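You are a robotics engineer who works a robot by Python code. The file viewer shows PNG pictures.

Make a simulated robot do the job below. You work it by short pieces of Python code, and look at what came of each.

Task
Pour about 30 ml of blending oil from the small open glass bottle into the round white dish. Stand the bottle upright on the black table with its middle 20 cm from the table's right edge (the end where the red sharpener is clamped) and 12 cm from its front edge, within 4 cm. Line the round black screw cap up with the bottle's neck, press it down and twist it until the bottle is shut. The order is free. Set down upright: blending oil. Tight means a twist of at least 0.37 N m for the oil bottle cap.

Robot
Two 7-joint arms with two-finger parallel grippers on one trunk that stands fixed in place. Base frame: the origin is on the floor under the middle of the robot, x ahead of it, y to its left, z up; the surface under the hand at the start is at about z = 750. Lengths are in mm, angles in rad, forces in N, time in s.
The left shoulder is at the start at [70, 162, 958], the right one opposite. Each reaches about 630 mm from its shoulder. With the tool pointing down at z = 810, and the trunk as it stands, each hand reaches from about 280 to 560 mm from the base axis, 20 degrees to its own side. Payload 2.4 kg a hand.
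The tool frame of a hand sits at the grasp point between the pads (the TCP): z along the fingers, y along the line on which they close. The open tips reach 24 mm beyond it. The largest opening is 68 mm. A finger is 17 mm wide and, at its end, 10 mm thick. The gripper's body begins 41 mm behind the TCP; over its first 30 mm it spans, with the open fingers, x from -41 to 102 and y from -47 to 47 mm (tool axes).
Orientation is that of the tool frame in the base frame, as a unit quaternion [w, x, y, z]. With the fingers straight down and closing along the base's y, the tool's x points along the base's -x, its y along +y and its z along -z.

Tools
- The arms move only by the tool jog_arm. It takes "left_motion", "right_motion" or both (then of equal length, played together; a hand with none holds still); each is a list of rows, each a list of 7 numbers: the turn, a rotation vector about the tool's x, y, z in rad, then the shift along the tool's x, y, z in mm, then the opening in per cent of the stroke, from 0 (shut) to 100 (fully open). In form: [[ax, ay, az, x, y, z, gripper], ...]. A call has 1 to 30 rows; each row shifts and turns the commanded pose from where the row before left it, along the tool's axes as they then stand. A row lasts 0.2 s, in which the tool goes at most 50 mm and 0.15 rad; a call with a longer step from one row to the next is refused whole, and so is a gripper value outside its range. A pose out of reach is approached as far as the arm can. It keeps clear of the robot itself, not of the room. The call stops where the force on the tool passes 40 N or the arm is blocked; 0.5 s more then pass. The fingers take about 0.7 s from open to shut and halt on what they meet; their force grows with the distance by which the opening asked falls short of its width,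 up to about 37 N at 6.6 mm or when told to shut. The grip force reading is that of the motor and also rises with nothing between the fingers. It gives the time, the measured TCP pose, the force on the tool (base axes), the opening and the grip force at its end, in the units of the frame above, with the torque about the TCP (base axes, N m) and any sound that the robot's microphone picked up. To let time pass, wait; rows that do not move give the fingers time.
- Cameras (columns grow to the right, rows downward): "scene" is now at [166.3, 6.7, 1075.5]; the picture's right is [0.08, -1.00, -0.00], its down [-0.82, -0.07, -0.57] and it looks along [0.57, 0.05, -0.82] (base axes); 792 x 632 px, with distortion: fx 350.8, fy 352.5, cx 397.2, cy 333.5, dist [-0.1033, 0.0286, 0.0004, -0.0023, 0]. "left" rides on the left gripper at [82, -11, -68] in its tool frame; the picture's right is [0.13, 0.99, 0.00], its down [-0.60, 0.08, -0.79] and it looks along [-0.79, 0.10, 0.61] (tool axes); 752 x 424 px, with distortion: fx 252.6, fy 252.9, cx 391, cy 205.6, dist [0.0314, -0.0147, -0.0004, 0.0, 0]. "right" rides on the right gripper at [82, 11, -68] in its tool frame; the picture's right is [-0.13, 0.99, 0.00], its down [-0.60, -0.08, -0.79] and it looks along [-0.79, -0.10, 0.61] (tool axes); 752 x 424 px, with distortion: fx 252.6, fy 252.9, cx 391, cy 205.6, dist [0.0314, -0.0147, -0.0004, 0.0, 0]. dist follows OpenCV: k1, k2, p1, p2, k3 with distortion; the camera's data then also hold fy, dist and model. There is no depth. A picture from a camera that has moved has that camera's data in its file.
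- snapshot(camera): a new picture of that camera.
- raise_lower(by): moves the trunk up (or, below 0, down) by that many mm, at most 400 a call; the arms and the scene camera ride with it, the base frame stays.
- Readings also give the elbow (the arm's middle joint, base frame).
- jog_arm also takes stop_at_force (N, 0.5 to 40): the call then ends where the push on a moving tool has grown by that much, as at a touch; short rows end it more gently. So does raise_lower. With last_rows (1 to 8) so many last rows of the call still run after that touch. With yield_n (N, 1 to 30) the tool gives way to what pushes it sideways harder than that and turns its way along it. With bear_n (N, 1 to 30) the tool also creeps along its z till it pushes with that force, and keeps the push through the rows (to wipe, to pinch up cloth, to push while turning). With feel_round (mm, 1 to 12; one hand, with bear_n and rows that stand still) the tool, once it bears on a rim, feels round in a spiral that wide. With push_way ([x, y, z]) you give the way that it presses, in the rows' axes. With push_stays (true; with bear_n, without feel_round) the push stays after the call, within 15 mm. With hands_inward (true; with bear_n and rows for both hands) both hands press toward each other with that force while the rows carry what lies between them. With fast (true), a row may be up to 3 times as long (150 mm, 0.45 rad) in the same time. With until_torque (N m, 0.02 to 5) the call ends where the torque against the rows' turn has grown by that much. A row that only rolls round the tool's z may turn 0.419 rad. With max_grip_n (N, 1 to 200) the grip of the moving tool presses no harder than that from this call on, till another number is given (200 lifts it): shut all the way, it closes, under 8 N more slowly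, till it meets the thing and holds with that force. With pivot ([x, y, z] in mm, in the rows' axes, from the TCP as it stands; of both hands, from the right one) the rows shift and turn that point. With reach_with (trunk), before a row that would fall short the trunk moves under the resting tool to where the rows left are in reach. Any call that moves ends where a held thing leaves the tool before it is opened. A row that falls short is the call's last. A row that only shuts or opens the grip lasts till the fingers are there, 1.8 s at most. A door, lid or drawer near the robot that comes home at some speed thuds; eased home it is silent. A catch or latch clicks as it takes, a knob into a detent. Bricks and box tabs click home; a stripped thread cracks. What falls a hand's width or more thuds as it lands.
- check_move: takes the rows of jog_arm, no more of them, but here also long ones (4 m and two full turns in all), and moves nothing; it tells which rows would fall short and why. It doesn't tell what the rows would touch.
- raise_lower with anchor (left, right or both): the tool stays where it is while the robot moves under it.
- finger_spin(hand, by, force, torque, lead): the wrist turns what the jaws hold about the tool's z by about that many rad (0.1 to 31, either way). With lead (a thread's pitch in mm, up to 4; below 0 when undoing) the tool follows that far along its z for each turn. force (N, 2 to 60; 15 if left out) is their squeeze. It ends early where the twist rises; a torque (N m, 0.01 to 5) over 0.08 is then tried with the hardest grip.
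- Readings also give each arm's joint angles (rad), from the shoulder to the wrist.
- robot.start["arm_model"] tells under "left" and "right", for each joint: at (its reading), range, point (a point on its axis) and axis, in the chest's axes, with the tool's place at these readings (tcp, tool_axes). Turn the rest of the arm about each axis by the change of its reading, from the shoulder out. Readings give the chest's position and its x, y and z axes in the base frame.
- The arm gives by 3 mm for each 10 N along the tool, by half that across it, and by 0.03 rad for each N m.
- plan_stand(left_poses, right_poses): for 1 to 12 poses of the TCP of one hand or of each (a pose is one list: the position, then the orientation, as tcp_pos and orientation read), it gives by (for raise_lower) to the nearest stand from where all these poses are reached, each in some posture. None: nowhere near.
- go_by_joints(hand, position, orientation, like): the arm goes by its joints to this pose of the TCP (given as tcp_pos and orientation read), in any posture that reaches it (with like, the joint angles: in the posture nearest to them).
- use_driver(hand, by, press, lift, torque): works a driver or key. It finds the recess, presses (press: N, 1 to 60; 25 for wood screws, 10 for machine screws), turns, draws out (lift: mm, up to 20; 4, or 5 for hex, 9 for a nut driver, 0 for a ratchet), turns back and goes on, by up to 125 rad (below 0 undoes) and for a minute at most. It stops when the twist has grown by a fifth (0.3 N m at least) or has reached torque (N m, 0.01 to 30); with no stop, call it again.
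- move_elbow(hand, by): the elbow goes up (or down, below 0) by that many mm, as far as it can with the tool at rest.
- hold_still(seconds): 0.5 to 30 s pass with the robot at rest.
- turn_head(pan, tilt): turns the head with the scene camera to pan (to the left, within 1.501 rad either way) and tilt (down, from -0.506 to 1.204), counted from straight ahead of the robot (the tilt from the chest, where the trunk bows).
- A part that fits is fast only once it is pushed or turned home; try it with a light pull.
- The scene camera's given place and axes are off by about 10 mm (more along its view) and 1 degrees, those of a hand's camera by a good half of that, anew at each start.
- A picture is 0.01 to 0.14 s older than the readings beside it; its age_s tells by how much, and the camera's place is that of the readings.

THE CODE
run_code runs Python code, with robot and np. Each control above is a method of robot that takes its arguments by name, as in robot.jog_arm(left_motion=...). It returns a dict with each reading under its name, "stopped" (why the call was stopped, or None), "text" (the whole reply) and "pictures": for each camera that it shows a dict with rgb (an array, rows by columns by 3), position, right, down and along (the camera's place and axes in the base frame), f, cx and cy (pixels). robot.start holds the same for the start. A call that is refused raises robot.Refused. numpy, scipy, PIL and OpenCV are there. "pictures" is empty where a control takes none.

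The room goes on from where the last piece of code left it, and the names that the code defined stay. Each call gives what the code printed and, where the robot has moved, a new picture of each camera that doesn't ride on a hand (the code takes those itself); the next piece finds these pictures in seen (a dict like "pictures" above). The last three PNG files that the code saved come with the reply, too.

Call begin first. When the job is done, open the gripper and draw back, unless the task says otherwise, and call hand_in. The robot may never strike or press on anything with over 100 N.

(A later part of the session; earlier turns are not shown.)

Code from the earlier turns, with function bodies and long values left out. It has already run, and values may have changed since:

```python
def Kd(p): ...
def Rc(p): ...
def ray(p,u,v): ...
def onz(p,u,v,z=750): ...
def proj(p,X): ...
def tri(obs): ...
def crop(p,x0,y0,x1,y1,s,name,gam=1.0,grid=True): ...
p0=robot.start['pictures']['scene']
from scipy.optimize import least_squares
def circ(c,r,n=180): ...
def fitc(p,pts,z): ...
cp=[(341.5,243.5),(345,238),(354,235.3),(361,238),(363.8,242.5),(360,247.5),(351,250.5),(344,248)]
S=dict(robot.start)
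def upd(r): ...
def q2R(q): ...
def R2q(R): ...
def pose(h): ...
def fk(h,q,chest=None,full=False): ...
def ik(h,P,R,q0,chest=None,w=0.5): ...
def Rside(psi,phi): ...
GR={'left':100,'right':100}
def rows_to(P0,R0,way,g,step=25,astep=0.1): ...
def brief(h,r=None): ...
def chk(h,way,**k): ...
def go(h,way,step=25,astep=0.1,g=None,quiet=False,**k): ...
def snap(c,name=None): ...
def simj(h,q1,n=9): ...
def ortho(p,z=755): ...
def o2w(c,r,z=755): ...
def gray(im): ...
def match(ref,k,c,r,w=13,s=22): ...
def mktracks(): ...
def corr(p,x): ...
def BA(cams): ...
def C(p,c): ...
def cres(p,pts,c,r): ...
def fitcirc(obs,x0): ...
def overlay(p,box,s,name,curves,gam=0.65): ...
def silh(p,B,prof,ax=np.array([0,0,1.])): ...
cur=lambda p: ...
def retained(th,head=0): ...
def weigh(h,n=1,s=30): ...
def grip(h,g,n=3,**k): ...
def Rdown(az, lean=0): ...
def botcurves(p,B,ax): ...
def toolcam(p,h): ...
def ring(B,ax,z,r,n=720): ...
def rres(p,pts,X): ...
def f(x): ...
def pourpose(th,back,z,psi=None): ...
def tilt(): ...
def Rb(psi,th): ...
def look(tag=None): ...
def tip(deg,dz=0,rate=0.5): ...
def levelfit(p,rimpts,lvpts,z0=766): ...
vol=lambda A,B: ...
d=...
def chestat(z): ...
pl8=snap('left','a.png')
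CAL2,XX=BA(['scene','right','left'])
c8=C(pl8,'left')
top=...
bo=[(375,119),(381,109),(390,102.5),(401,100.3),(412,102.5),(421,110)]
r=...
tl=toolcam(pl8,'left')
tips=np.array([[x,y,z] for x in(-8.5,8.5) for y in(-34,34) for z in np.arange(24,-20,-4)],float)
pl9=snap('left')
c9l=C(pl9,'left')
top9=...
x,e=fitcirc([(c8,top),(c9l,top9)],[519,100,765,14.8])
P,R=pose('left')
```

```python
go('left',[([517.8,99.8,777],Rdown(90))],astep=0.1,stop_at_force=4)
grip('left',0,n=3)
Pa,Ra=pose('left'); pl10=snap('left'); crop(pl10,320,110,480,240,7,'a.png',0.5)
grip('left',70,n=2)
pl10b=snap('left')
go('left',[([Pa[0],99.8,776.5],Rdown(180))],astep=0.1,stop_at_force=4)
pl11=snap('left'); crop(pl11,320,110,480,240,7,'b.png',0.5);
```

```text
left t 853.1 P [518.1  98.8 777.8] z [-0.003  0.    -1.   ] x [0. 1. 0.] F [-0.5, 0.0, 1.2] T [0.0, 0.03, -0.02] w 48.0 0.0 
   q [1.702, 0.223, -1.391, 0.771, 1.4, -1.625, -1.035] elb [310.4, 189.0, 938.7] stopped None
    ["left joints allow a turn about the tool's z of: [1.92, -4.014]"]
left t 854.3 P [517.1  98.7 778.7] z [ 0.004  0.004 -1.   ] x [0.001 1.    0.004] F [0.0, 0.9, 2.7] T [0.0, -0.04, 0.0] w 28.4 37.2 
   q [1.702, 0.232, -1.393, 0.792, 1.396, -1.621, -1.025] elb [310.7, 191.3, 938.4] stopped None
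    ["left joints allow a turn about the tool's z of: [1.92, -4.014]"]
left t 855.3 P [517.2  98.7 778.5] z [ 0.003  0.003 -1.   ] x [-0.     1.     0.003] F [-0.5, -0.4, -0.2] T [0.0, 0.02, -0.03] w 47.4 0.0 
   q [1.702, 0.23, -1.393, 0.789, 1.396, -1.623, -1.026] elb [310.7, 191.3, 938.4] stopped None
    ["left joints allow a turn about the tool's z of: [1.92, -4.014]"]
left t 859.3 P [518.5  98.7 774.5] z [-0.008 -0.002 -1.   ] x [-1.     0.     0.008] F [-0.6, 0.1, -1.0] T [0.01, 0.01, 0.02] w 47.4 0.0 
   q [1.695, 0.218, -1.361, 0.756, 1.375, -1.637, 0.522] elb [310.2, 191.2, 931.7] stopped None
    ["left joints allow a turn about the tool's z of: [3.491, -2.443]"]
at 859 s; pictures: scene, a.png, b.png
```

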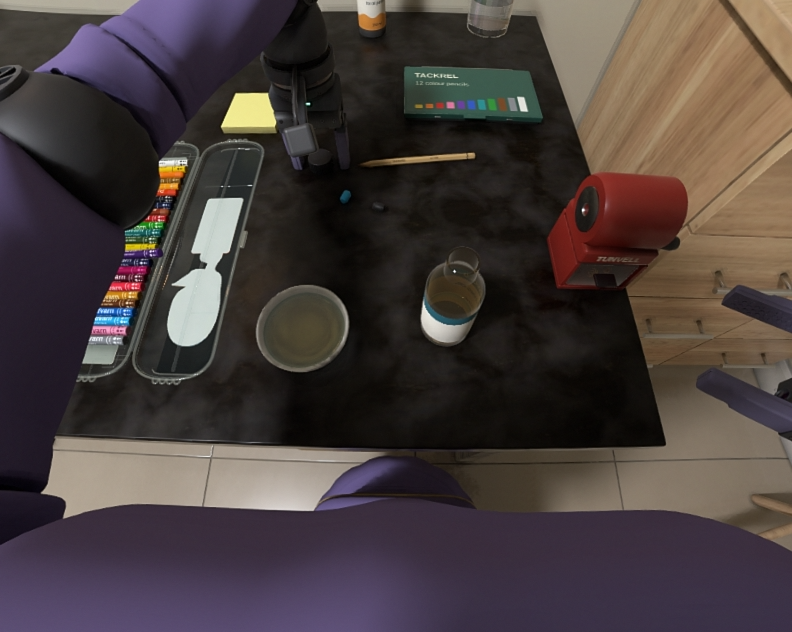

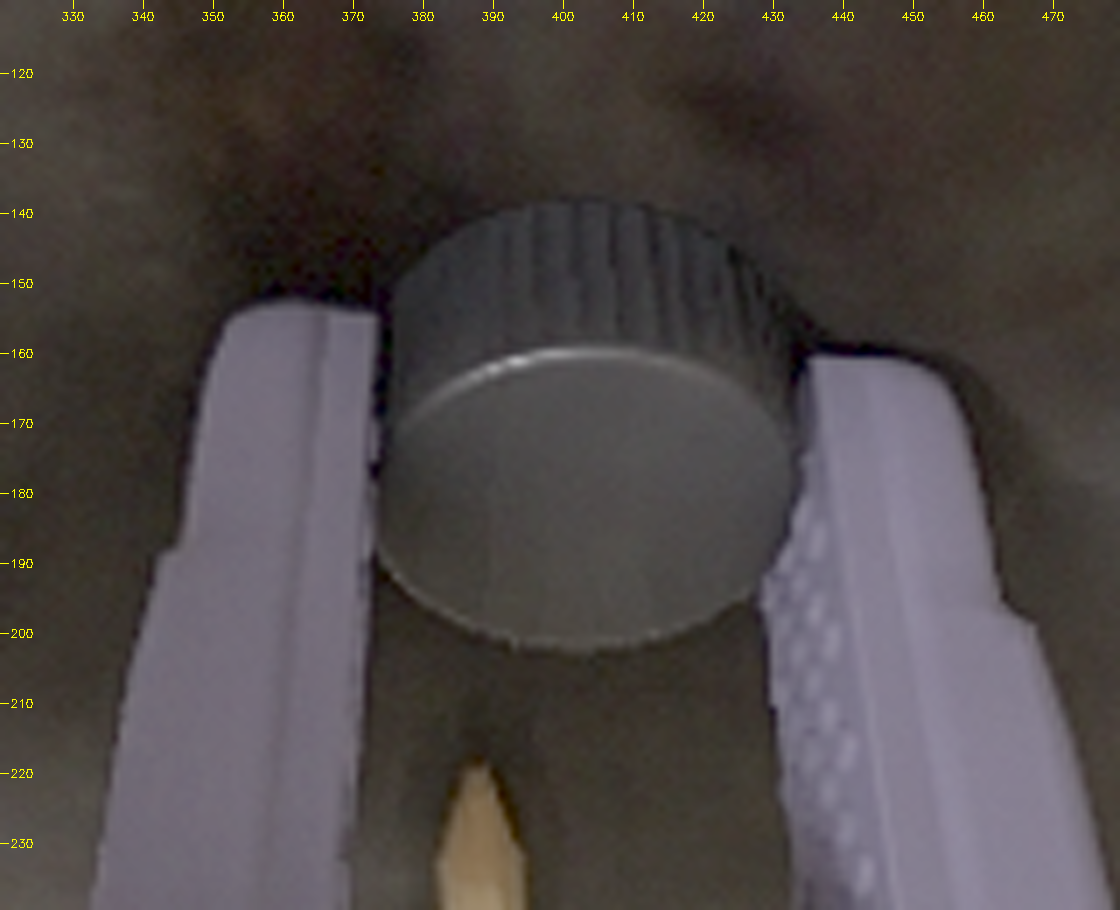

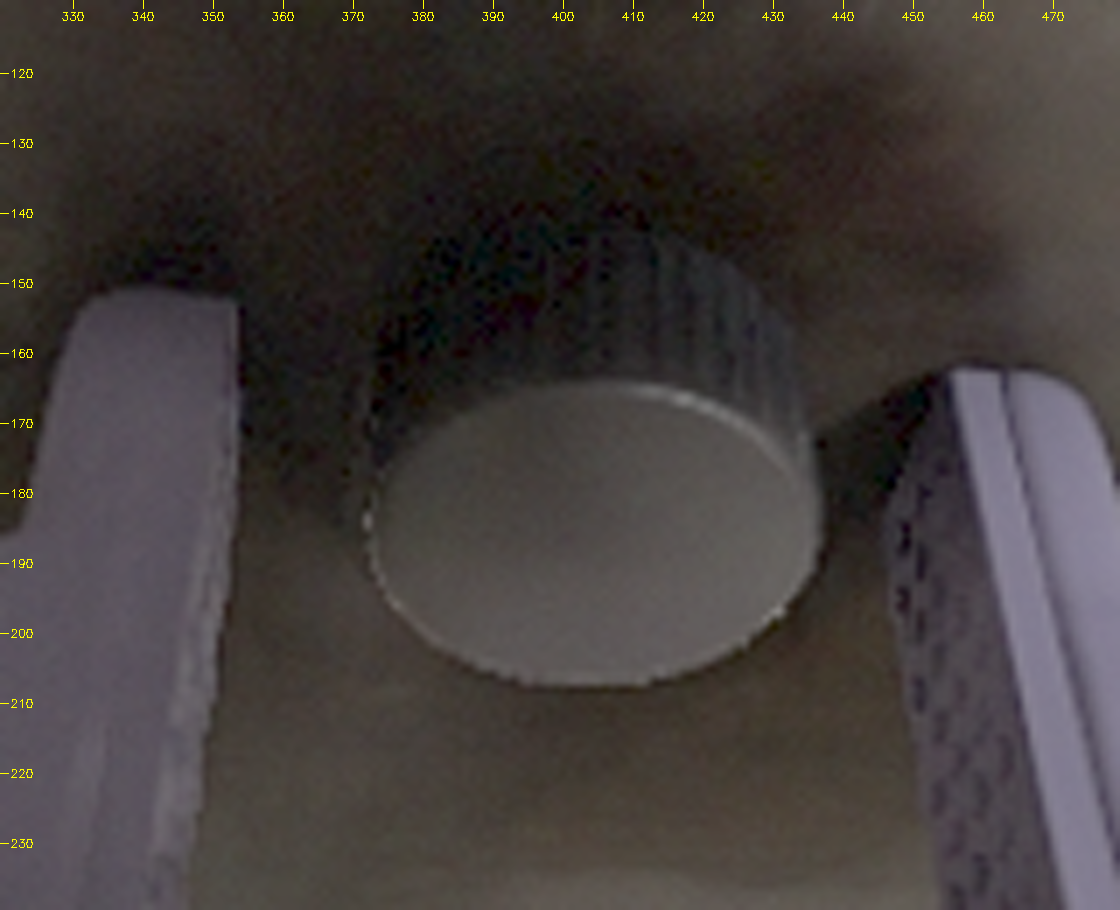

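```python
def nudge(h,dv,rot=(0,0,0),n=2,**k):
    P,R=pose(h); s=R.T@np.array(dv,float)/n; a=R.T@np.array(rot,float)/n
    r=upd(robot.jog_arm(**{h+'_motion':[[*map(float,a),*map(float,s),GR[h]]]*n},**k)); brief(h,r); return r
nudge('left',[-1.0,0.5,1.8],rot=[0,-0.005,0])
grip('left',0,n=4)
Pc,Rcap=pose('left')
pl12=snap('left')
go('left',[(Pc+[-3,0,15],Rcap)],step=4)
go('left',[([440,120,850],Rdown(180))],step=15)
pl13=snap('left'); crop(pl13,320,110,480,240,7,'a.png',0.5);
```

```text
left t 860.0 P [517.9 101.4 776.3] z [ 0.  0. -1.] x [-1.  0.  0.] F [0.4, 0.0, -0.6] T [0.0, 0.04, 0.04] w 47.4 0.0 
   q [1.695, 0.237, -1.358, 0.796, 1.374, -1.639, 0.541] elb [310.2, 194.5, 933.6] stopped None
    ["left joints allow a turn about the tool's z of: [3.491, -2.443]"]
left t 861.4 P [518.1 101.1 776.7] z [-0.002  0.    -1.   ] x [-1.     0.     0.002] F [-0.2, -0.4, 2.6] T [-0.04, -0.03, 0.0] w 28.7 37.0 
   q [1.696, 0.232, -1.358, 0.782, 1.374, -1.641, 0.534] elb [310.2, 190.8, 934.2] stopped None
    ["left joints allow a turn about the tool's z of: [3.491, -2.443]"]
left t 862.9 P [514.2 100.6 793.1] z [-0.004  0.002 -1.   ] x [-1.    -0.     0.004] F [0.1, -0.1, -0.4] T [0.01, -0.03, 0.0] w 28.7 36.9 
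   q [1.721, 0.253, -1.344, 0.834, 1.381, -1.682, 0.565] elb [310.2, 197.6, 941.6] stopped None
    ["left joints allow a turn about the tool's z of: [3.491, -2.443]"]
left t 865.3 P [442.3 118.3 848.7] z [ 0.002 -0.004 -1.   ] x [-1.     0.002 -0.002] F [-0.1, -0.2, 0.2] T [0.02, -0.01, -0.01] w 28.7 36.5 
   q [1.827, 0.59, -1.347, 1.499, 1.585, -1.81, 0.911] elb [284.1, 276.3, 962.7] stopped None
    ["left joints allow a turn about the tool's z of: [3.84, -2.094]"]
at 865 s; pictures: scene, a.png
```

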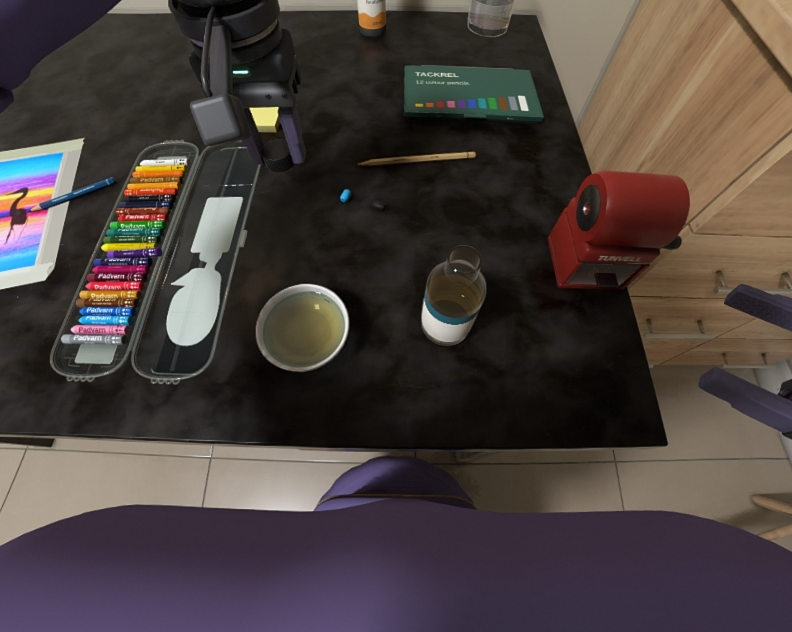

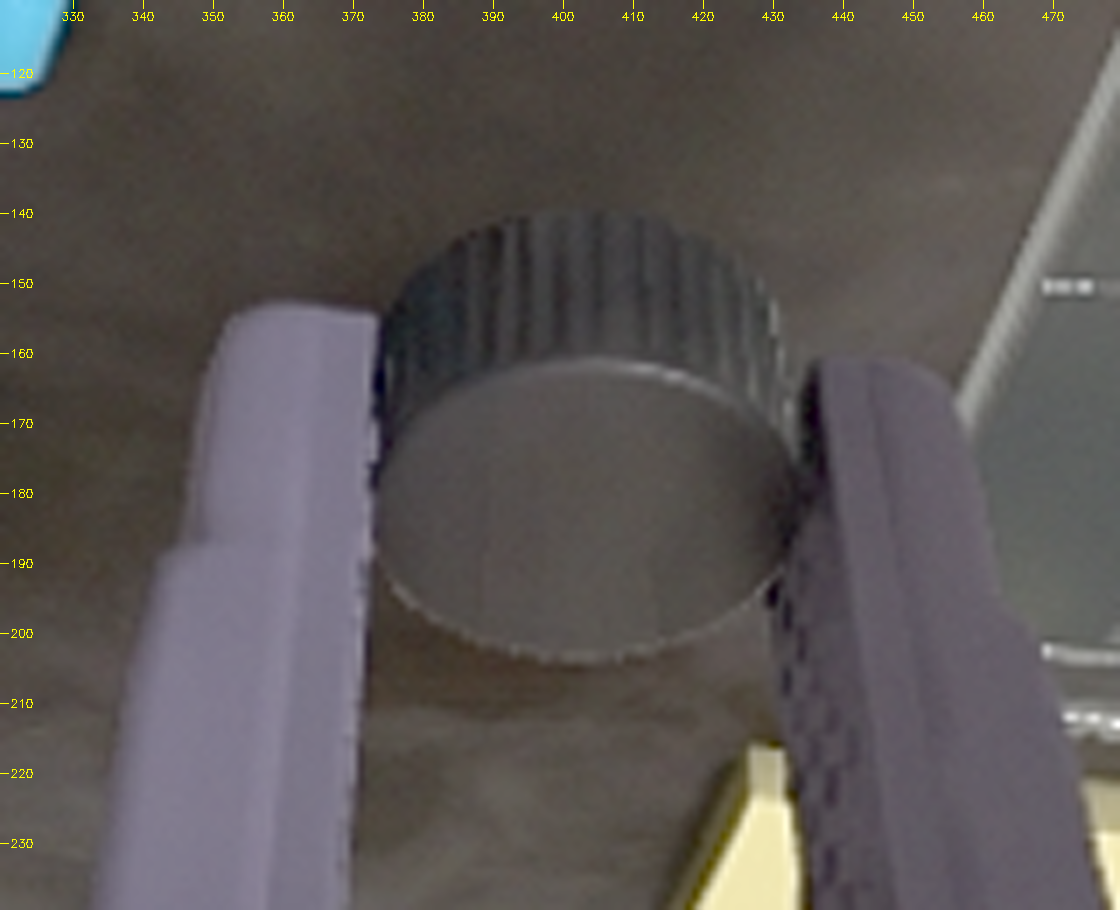

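```python
r=upd(robot.raise_lower(by=140,anchor='right')); brief('right',r); brief('left'); print(S['chest position'])
BOT=np.array([295.5,-47,750.]); RH=Rside(50,6)
wayR=[([235,-170,840],Rside(50,8)),(BOT+[0,0,55]-75*d,RH)]
chk('right',wayR+[(BOT+[0,0,43]-12*d,RH)],step=15)
```

```text
right t 868.0 P [ 233.  -249.6  858. ] z [ 0.561  0.81  -0.171] x [0.098 0.141 0.985] F [0.2, 0.2, -0.1] T [0.01, 0.0, 0.0] w 67.8 0.1 
   q [-0.225, 1.682, -0.894, 1.873, -2.48, -1.042, 0.154] elb [65.5, -403.2, 1095.8] stopped None
left t 868.0 P [440.3 119.7 988.6] z [ 0.006 -0.004 -1.   ] x [-1.     0.002 -0.006] F [0.6, -0.9, 0.0] T [-0.01, 0.0, 0.03] w 28.7 37.1 
   q [1.484, 0.44, -0.962, 1.333, 1.241, -2.014, 0.761] elb [270.1, 243.5, 1067.1] stopped None
[31.0, -1.8, 1097.1]
17 every row is in reach
at 868 s; pictures: scene
```

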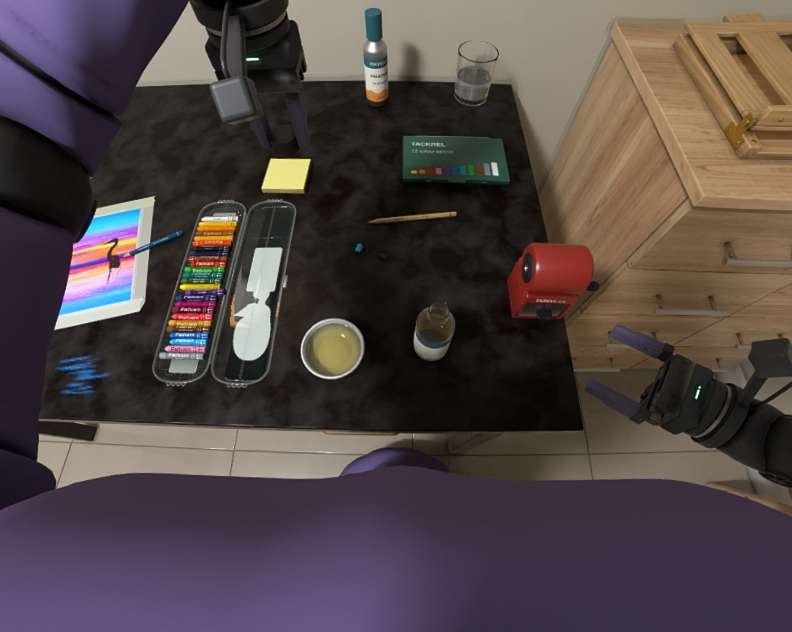

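```python
go('right',wayR,step=12,astep=0.04)
pr20=snap('right','b.png')
go('right',[(BOT+[0,0,44]-50*d,RH),(BOT+[0,0,44]-11*d,RH)],step=5,astep=0.04,stop_at_force=3)
pr21=snap('right','a.png')
```

```text
right t 871.3 P [ 249.4 -101.5  805.4] z [ 0.644  0.757 -0.11 ] x [0.072 0.083 0.994] F [0.7, 0.8, -0.4] T [0.0, 0.03, 0.02] w 67.8 0.1 
   q [-0.094, 1.087, -0.916, 1.997, -2.403, -0.49, -0.237] elb [36.2, -363.1, 964.1] stopped None
    ["right joints allow a turn about the tool's z of: [3.491, -3.142]"]
right t 874.4 P [288.1 -55.  795. ] z [ 0.639  0.762 -0.104] x [0.065 0.082 0.995] F [0.1, -0.4, 0.7] T [-0.02, 0.01, 0.01] w 67.8 0.0 
   q [0.079, 0.869, -0.963, 1.888, -2.435, -0.328, -0.223] elb [55.5, -330.6, 924.2] stopped None
    ["right joints allow a turn about the tool's z of: [3.665, -3.142]"]
at 874 s; pictures: scene, b.png, a.png
```

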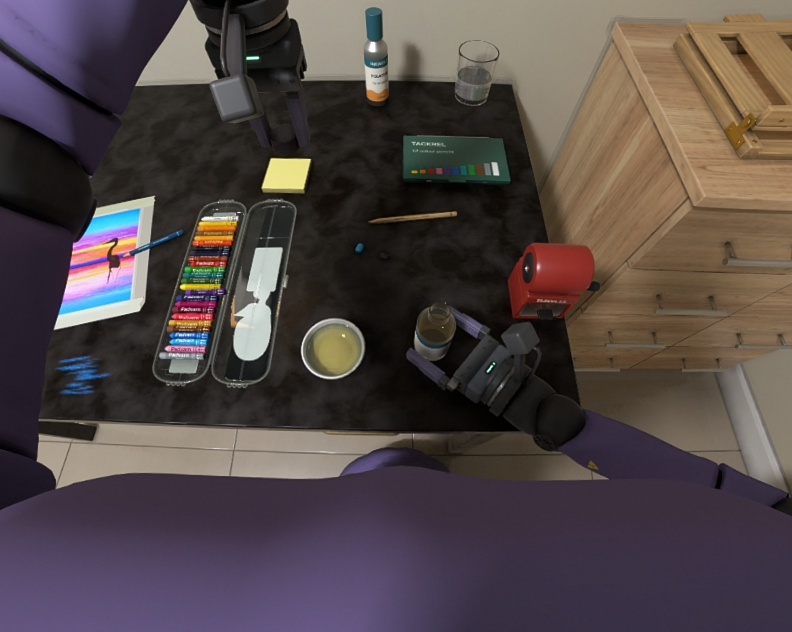

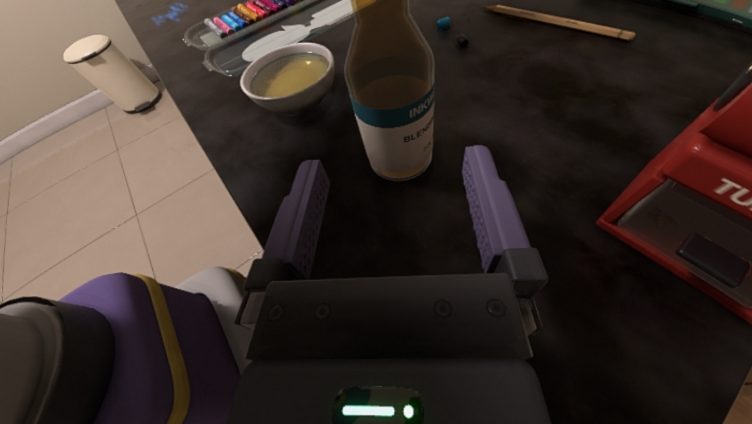

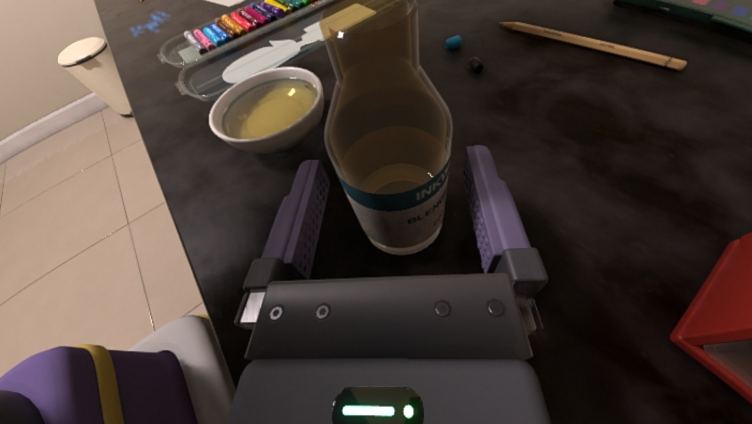

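```python
go('right',[(BOT+[0,0,46]-58*d,RH),(BOT+[0,0,88]-62*d,Rside(50,8))],step=8,astep=0.04)
wayC=[([340,30,960],Rdown(150)),([295.5,-47,930],Rdown(140))]
chk('left',wayC+[([295.5,-47,872],Rdown(140))],step=20)
chk('left',wayC+[([295.5,-47,872],Rdown(140)),([295.5,-47,872],Rdown(20))],step=40,astep=0.15)
pr22=snap('right','a.png')
```

```text
right t 877.2 P [253.  -96.3 835.9] z [ 0.635  0.761 -0.133] x [0.087 0.1   0.991] F [0.3, -0.2, 0.0] T [0.0, 0.02, 0.03] w 67.8 0.0 
   q [-0.148, 1.152, -0.808, 2.159, -2.265, -0.37, -0.339] elb [33.7, -370.8, 980.6] stopped None
    ["right joints allow a turn about the tool's z of: [3.491, -3.142]"]
15 every row is in reach
23 every row is in reach
at 877 s; pictures: scene, a.png
```

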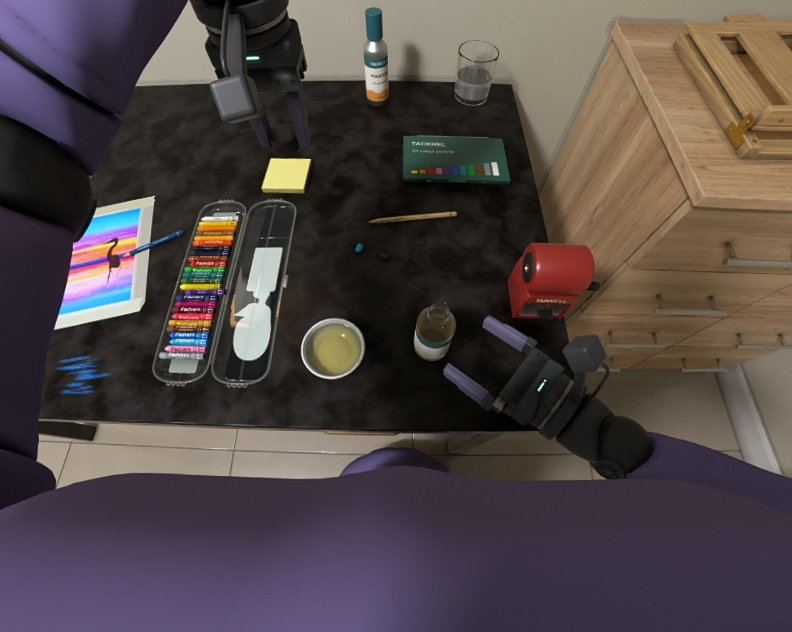

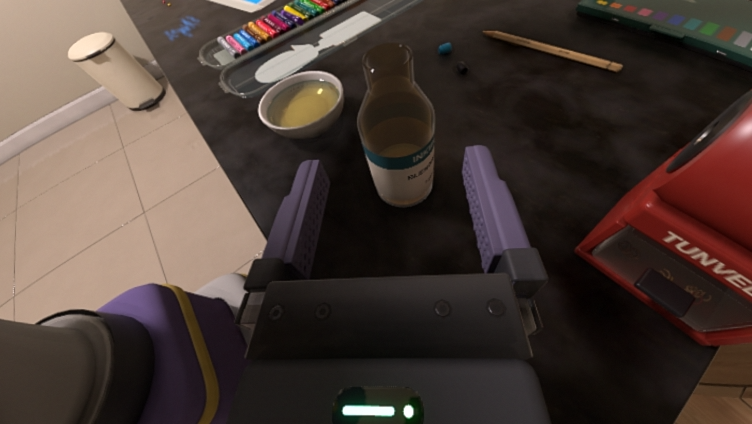

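```python
go('left',wayC,step=15,astep=0.07)
pl14=snap('left'); crop(pl14,320,40,480,240,5,'a.png',0.6)
go('left',[([295.5,-47,895],Rdown(140))],step=5,stop_at_force=2)
pl15=snap('left'); crop(pl15,320,40,480,240,5,'b.png',0.6); PL15=pose('left')
pr23=snap('right'); crop(pr23,330,0,450,120,8,'c.png',0.6);
```

```text
left t 881.0 P [296.1 -50.2 930.7] z [-0.002  0.001 -1.   ] x [-0.767  0.641  0.002] F [-0.5, 0.0, 0.6] T [0.02, 0.01, -0.01] w 28.7 36.7 
   q [1.566, 0.154, -1.44, 1.829, 1.487, -1.707, 0.967] elb [286.6, 174.3, 1068.0] stopped None
    ["left joints allow a turn about the tool's z of: [3.84, -2.094]"]
left t 883.0 P [292.5 -44.9 892.4] z [-0.004  0.001 -1.   ] x [-0.767  0.641  0.004] F [0.2, 0.0, -0.5] T [0.02, 0.03, 0.01] w 28.7 37.2 
   q [1.503, 0.176, -1.532, 1.84, 1.405, -1.621, 0.96] elb [282.7, 179.4, 1053.6] stopped None
    ["left joints allow a turn about the tool's z of: [3.84, -2.094]"]
at 883 s; pictures: scene, a.png, b.png, c.png
```

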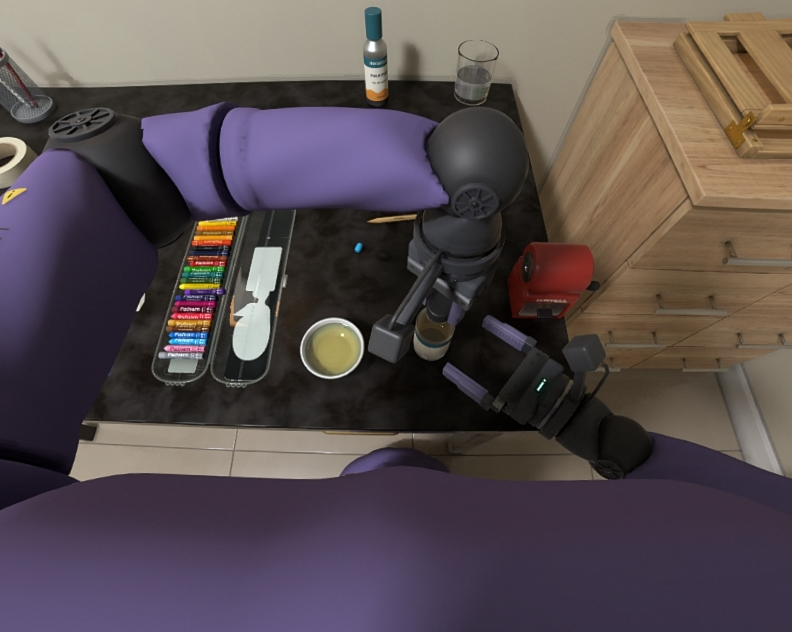

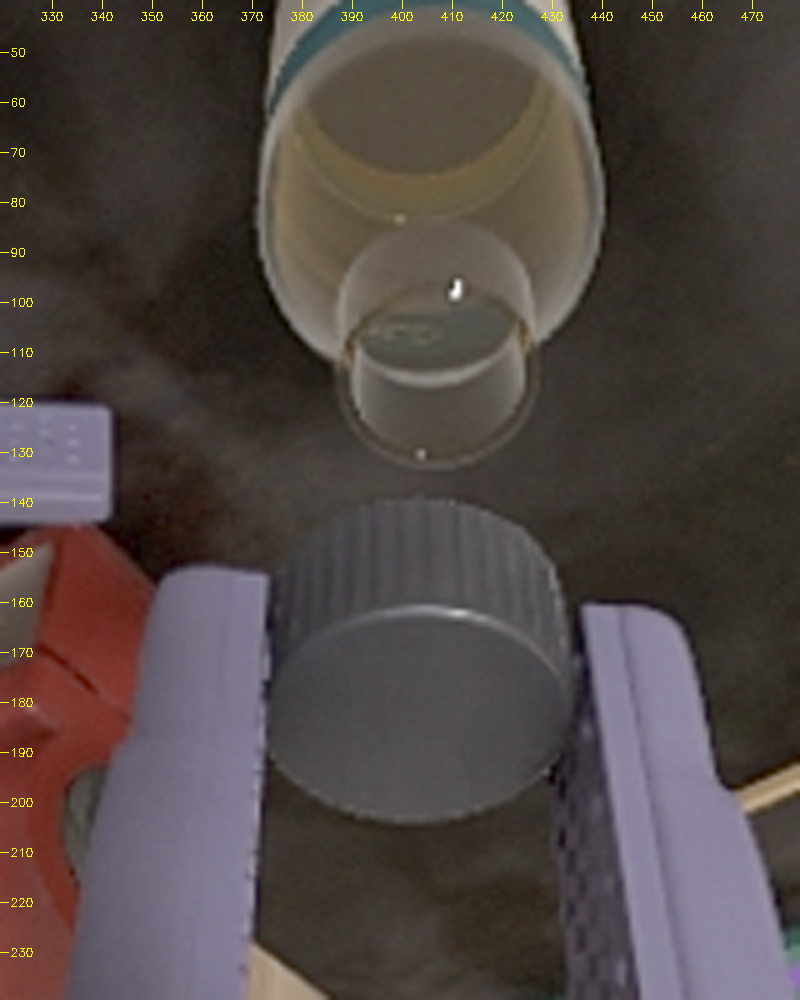

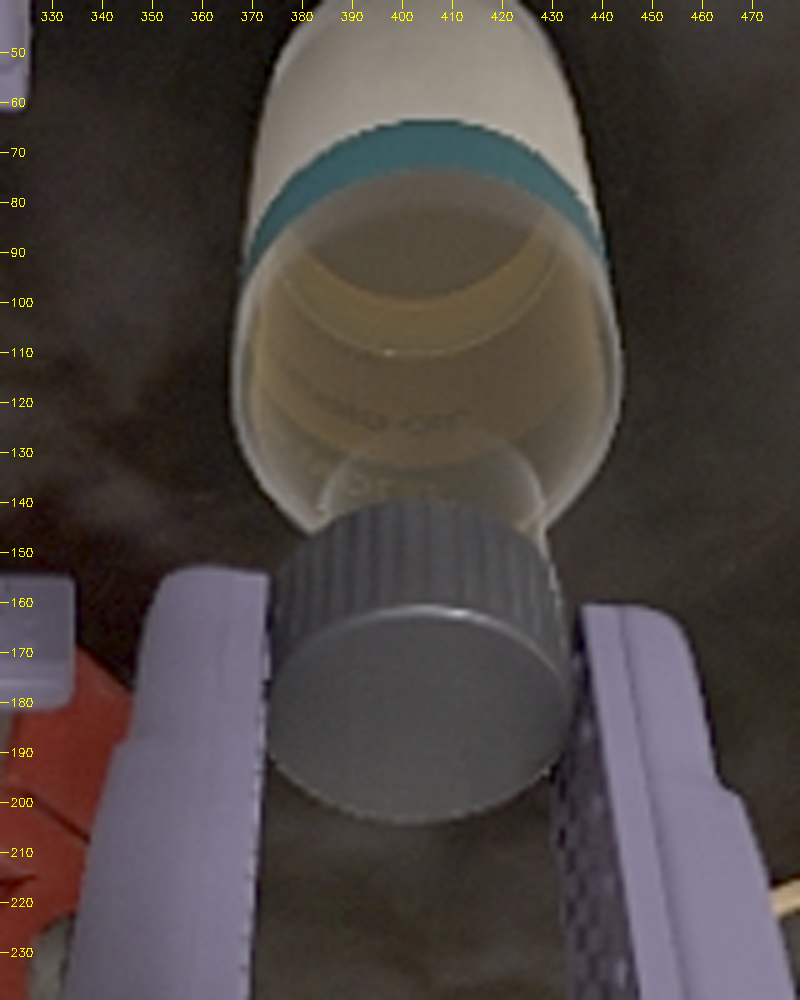

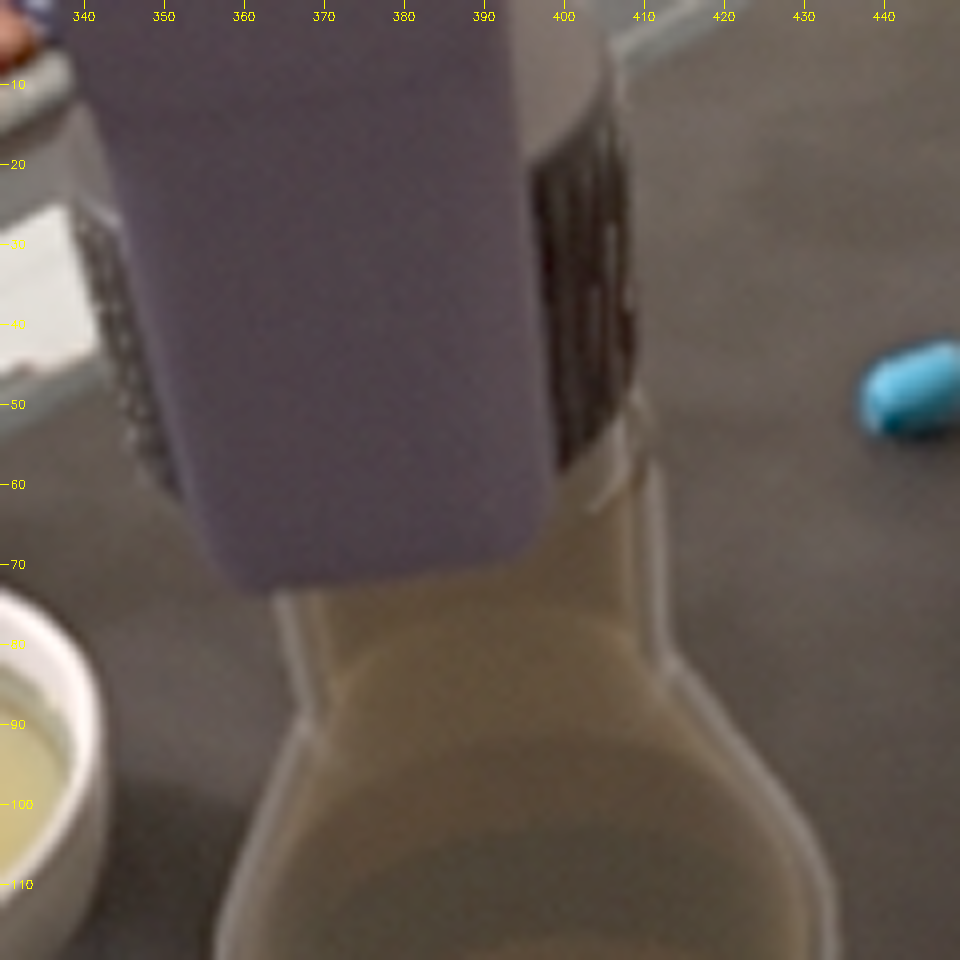

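```python
c14=C(pl14,'left'); c15=C(pl15,'left')
rim14=[(386.5,114),(390,124.5),(397,131),(406,133.3),(417,130),(425,122),(427.6,113)]
for z in(857,859,861): print('neck',z,fitc(c14,rim14,z))
lab15=[(368.5,95),(376,84),(390,75.5),(406,73),(422,76),(434,84),(441,94)]
for z in(813,814.5,816): print('label',z,fitc(c15,lab15,z))
tl=toolcam(pl15,'left')
capT=[(372,184),(376,172),(388,163),(404,160.3),(420,164),(431,173),(434,182),(428,195),(415,202),(401,204.3),(386,201),(376,193)]
capB=[(375,155),(382,146),(392,141),(404,139.4),(416,142),(426,149),(431,157)]
for rr in(14.6,14.8,15):
    r=least_squares(lambda q:np.r_[cres(tl,capT,q[:3],rr),cres(tl,capB,np.r_[q[:2],q[3]],rr)],[1,0,11,26],diff_step=1e-3); print(rr,r.x,np.abs(r.fun).max())
r=least_squares(lambda q:np.r_[cres(tl,capT,q[:3],q[3]),cres(tl,capB,np.r_[q[:2],26.5],q[3])],[1,0,11,15],diff_step=1e-3); print(r.x,np.abs(r.fun).max())
```

```text
neck 857 (array([300.444, -46.769,  12.853]), np.float64(0.34106570318369833))
neck 859 (array([299.285, -46.171,  12.673]), np.float64(0.33629230662843135))
neck 861 (array([298.126, -45.573,  12.493]), np.float64(0.33151891012576407))
label 813 (array([299.809, -44.651,  25.708]), np.float64(0.199960414764206))
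label 814.5 (array([298.968, -44.192,  25.45 ]), np.float64(0.1979515335517057))
label 816 (array([298.128, -43.732,  25.192]), np.float64(0.19594265269895317))
14.6 [ 1.622  1.486  9.972 24.   ] 0.7956060730558213
14.8 [ 0.437  1.695 11.059 25.278] 0.7949238238793863
15 [-0.754  1.904 12.151 26.564] 0.7957178739947767
[-0.697  1.894 12.098 14.991] 0.7947508559565933
at 883 s; pictures: none, as the robot has not moved
```

```python
nudge('left',[4.0,-0.5,3],n=3)
pl16=snap('left'); PL16=pose('left')
pr24=snap('right'); crop(pr24,330,0,450,120,8,'c.png',0.6)
wayH=[(BOT+[0,0,45]-58*d,RH),(BOT+[0,0,44]-11*d,RH)]
chk('right',wayH,step=10)
crop(pl16,320,40,480,240,5,'b.png',0.6);
```

```text
left t 884.0 P [299.3 -45.4 896.7] z [-0.002  0.001 -1.   ] x [-0.767  0.641  0.002] F [0.0, 0.1, -0.5] T [0.02, 0.01, 0.01] w 28.7 37.4 
   q [1.511, 0.173, -1.525, 1.817, 1.412, -1.625, 0.941] elb [285.6, 177.1, 1055.4] stopped None
    ["left joints allow a turn about the tool's z of: [3.84, -2.094]"]
10 every row is in reach
at 884 s; pictures: scene, c.png, b.png
```

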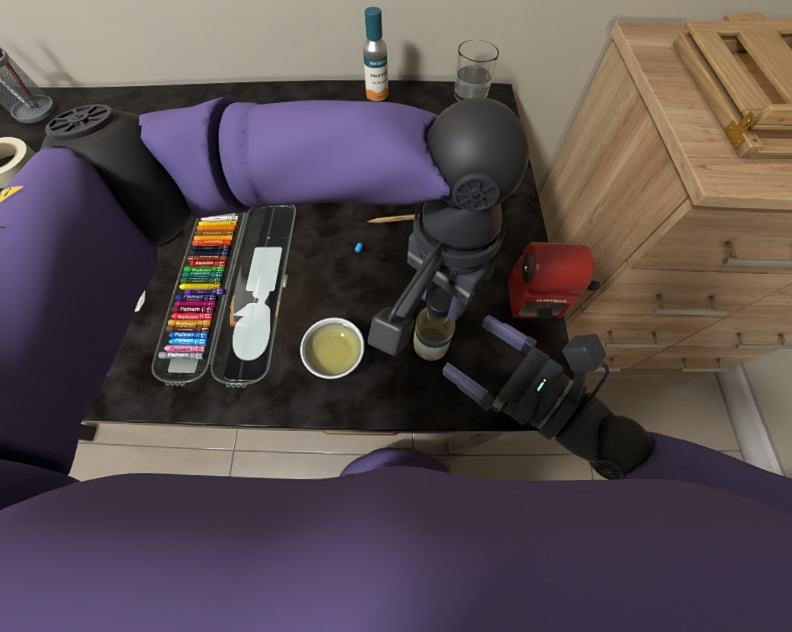

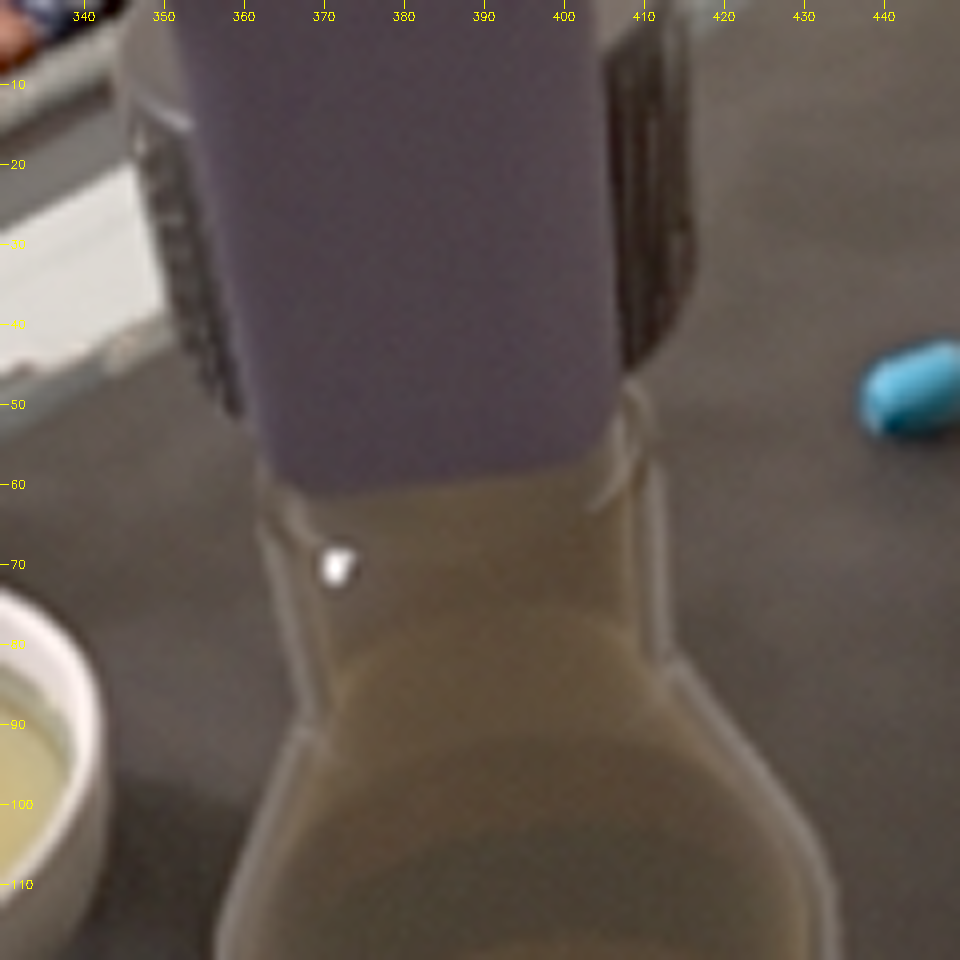

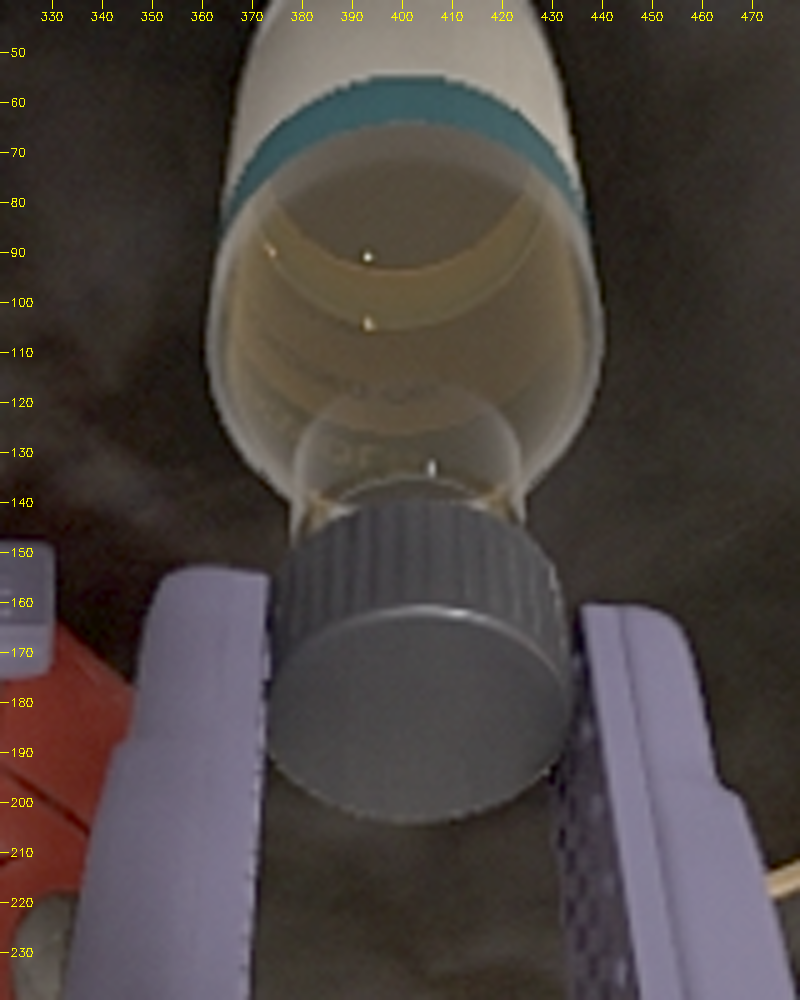

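```python
go('right',wayH[:1],step=6,astep=0.03)
go('right',wayH[1:],step=4,astep=0.03,stop_at_force=3)
pr25=snap('right','a.png')
pl17=snap('left'); crop(pl17,280,0,500,240,4,'b.png',0.6);
```

```text
right t 885.9 P [260.2 -90.1 795.2] z [ 0.637  0.764 -0.108] x [0.068 0.084 0.994] F [-0.1, -0.3, -0.2] T [-0.02, 0.0, 0.0] w 67.8 0.1 
   q [-0.003, 1.025, -0.977, 1.937, -2.417, -0.468, -0.222] elb [48.0, -356.0, 951.6] stopped None
    ["right joints allow a turn about the tool's z of: [3.491, -3.142]"]
right t 888.8 P [288.5 -56.2 794.4] z [ 0.642  0.759 -0.106] x [0.071 0.079 0.994] F [0.4, -0.2, 0.1] T [0.01, -0.03, 0.0] w 67.8 0.1 
   q [0.086, 0.874, -0.967, 1.895, -2.398, -0.323, -0.25] elb [57.4, -330.4, 924.4] stopped None
    ["right joints allow a turn about the tool's z of: [3.665, -3.142]"]
at 889 s; pictures: scene, a.png, b.png
```

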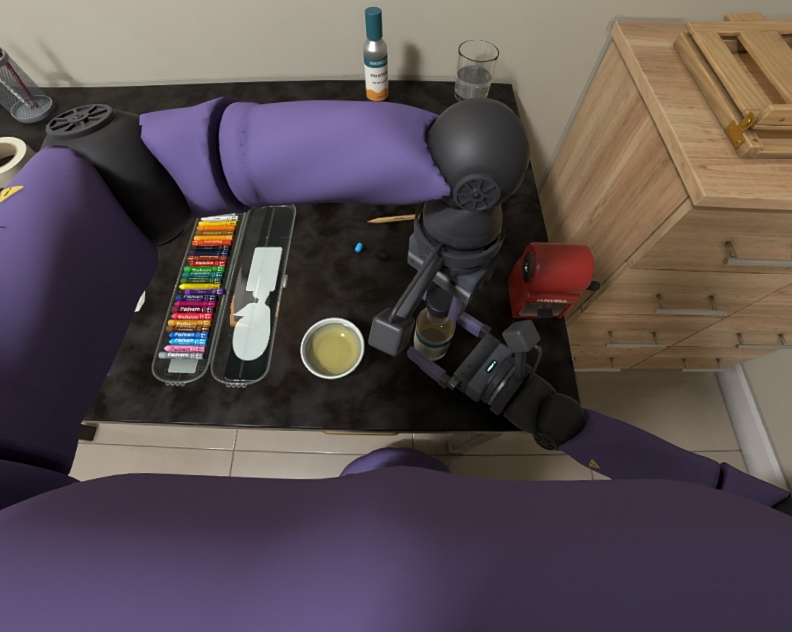

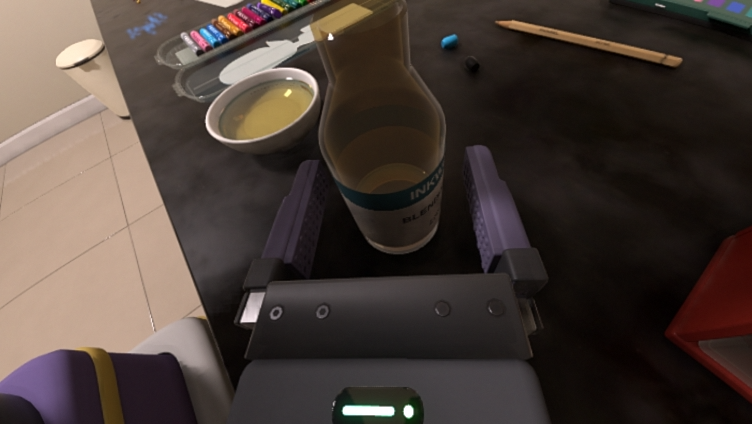

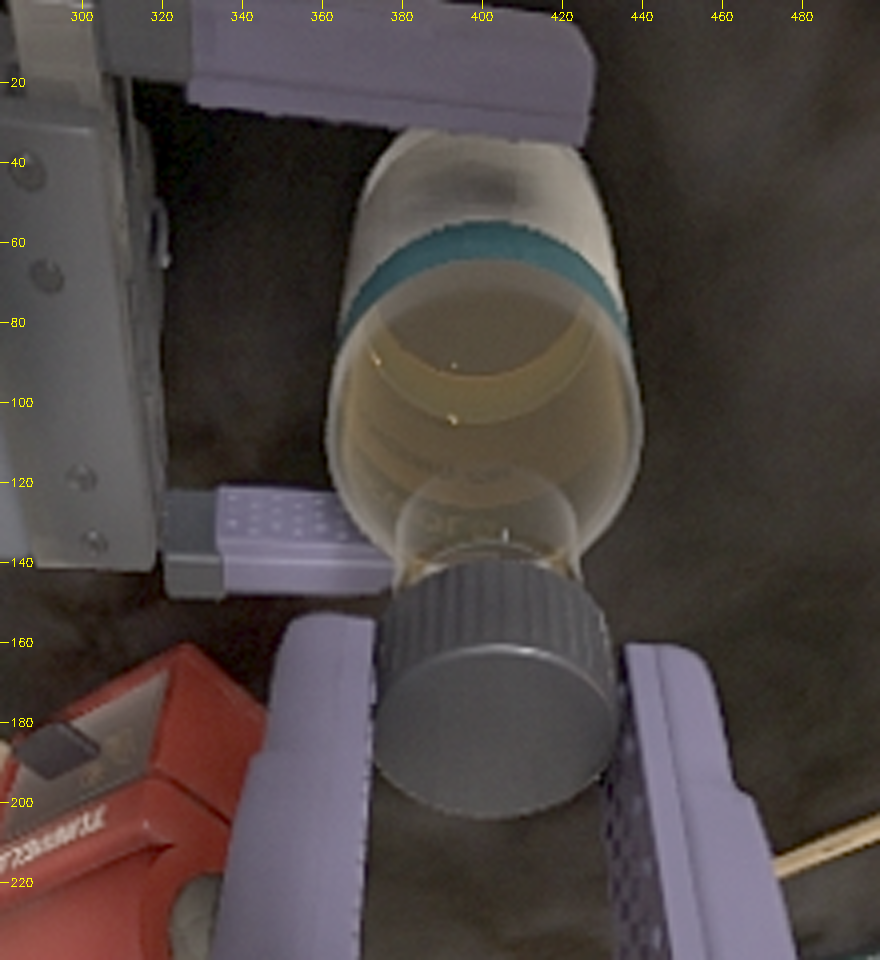

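```python
e=np.array([-d[1],d[0],0])
nudge('right',1.2*e)
grip('right',0,n=4)
pr26=snap('right','a.png')
pl18=snap('left'); crop(pl18,320,40,480,240,5,'b.png',0.6); brief('left')
chk('left',[(np.array([298.8,-46,870]),Rdown(140)),(np.array([298.8,-46,870]),Rdown(20)),(np.array([298.8,-46,870]),Rdown(-50))],step=10,astep=0.15)
```

```text
right t 889.3 P [287.6 -56.4 795.1] z [ 0.641  0.76  -0.107] x [0.07  0.081 0.994] F [-0.4, 0.4, -0.5] T [-0.04, -0.02, 0.01] w 67.8 0.0 
   q [0.08, 0.874, -0.965, 1.899, -2.398, -0.323, -0.253] elb [56.6, -332.9, 923.4] stopped None
    ["right joints allow a turn about the tool's z of: [3.665, -3.142]"]
right t 890.7 P [286.9 -55.7 793.4] z [ 0.643  0.759 -0.102] x [0.067 0.078 0.995] F [-0.9, -0.2, -0.2] T [0.0, 0.05, 0.04] w 46.2 36.6 
   q [0.086, 0.873, -0.972, 1.892, -2.402, -0.332, -0.25] elb [57.0, -332.7, 922.9] stopped None
    ["right joints allow a turn about the tool's z of: [3.665, -3.142]"]
left t 890.7 P [299.2 -45.4 896.6] z [-0.002  0.001 -1.   ] x [-0.767  0.641  0.002] F [-0.2, -0.2, 0.6] T [0.0, 0.01, 0.0] w 28.7 36.9 
   q [1.511, 0.173, -1.525, 1.817, 1.412, -1.627, 0.942] elb [288.2, 176.5, 1055.6] stopped None
26 every row is in reach
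at 891 s; pictures: scene, a.png, b.png
```

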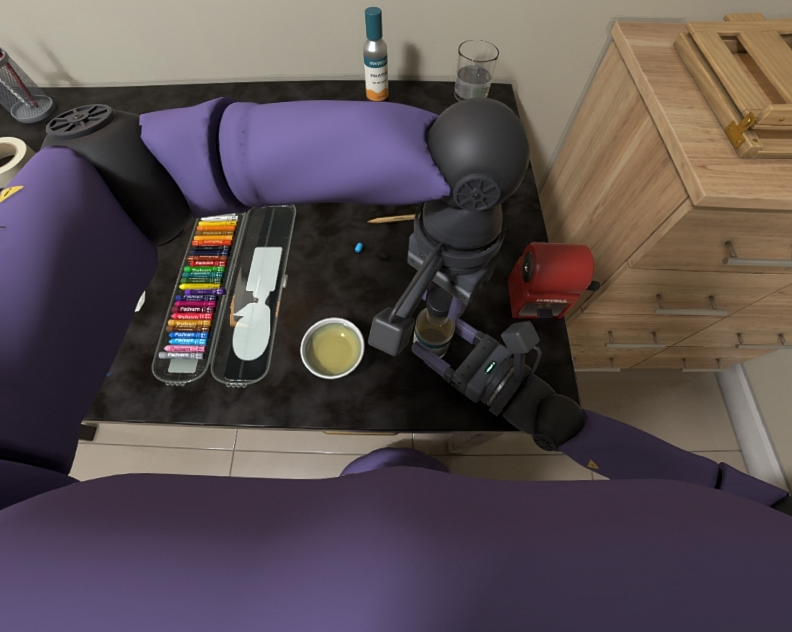

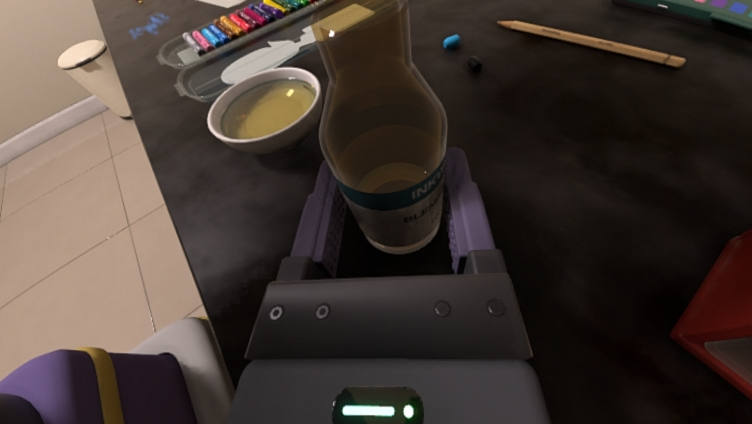

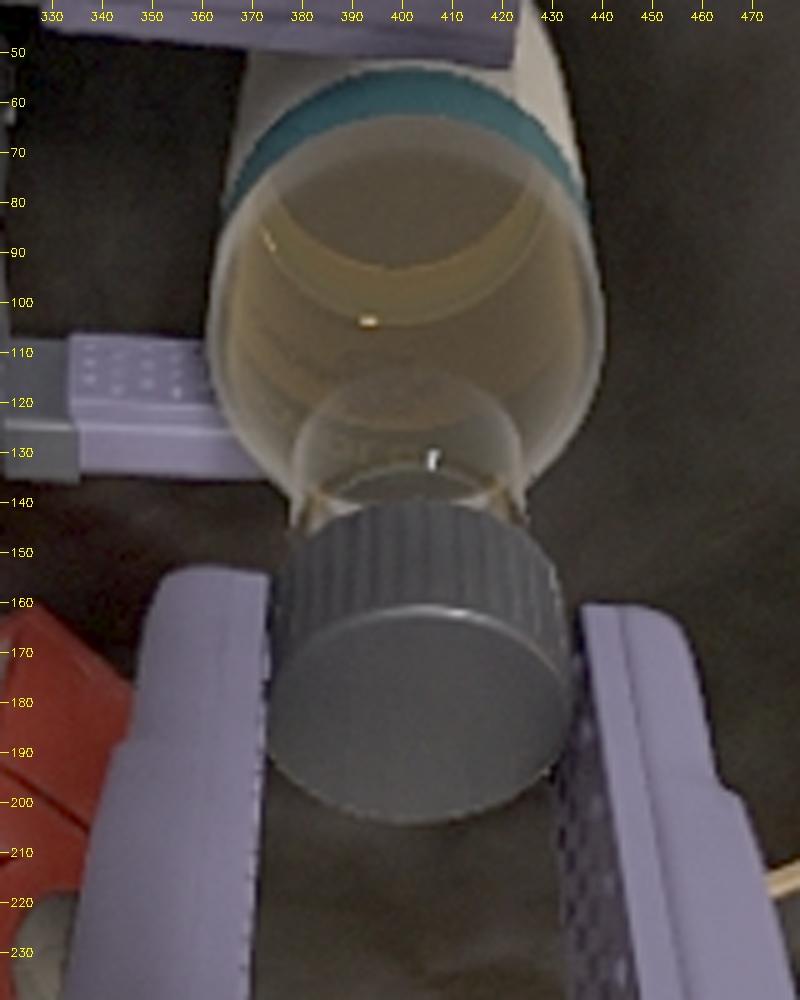

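```python
nudge('left',[-0.8,0.1,-7],n=4,stop_at_force=2)
pl19=snap('left'); crop(pl19,320,40,480,240,5,'a.png',0.6)
```

```text
left t 892.0 P [298.1 -46.4 890.1] z [-0.002  0.001 -1.   ] x [-0.767  0.641  0.002] F [-0.4, 0.5, -0.3] T [-0.01, 0.0, 0.0] w 28.7 37.3 
   q [1.497, 0.173, -1.538, 1.815, 1.395, -1.614, 0.941] elb [280.5, 177.9, 1052.9] stopped None
    ["left joints allow a turn about the tool's z of: [3.84, -2.094]"]
at 892 s; pictures: scene, a.png
```

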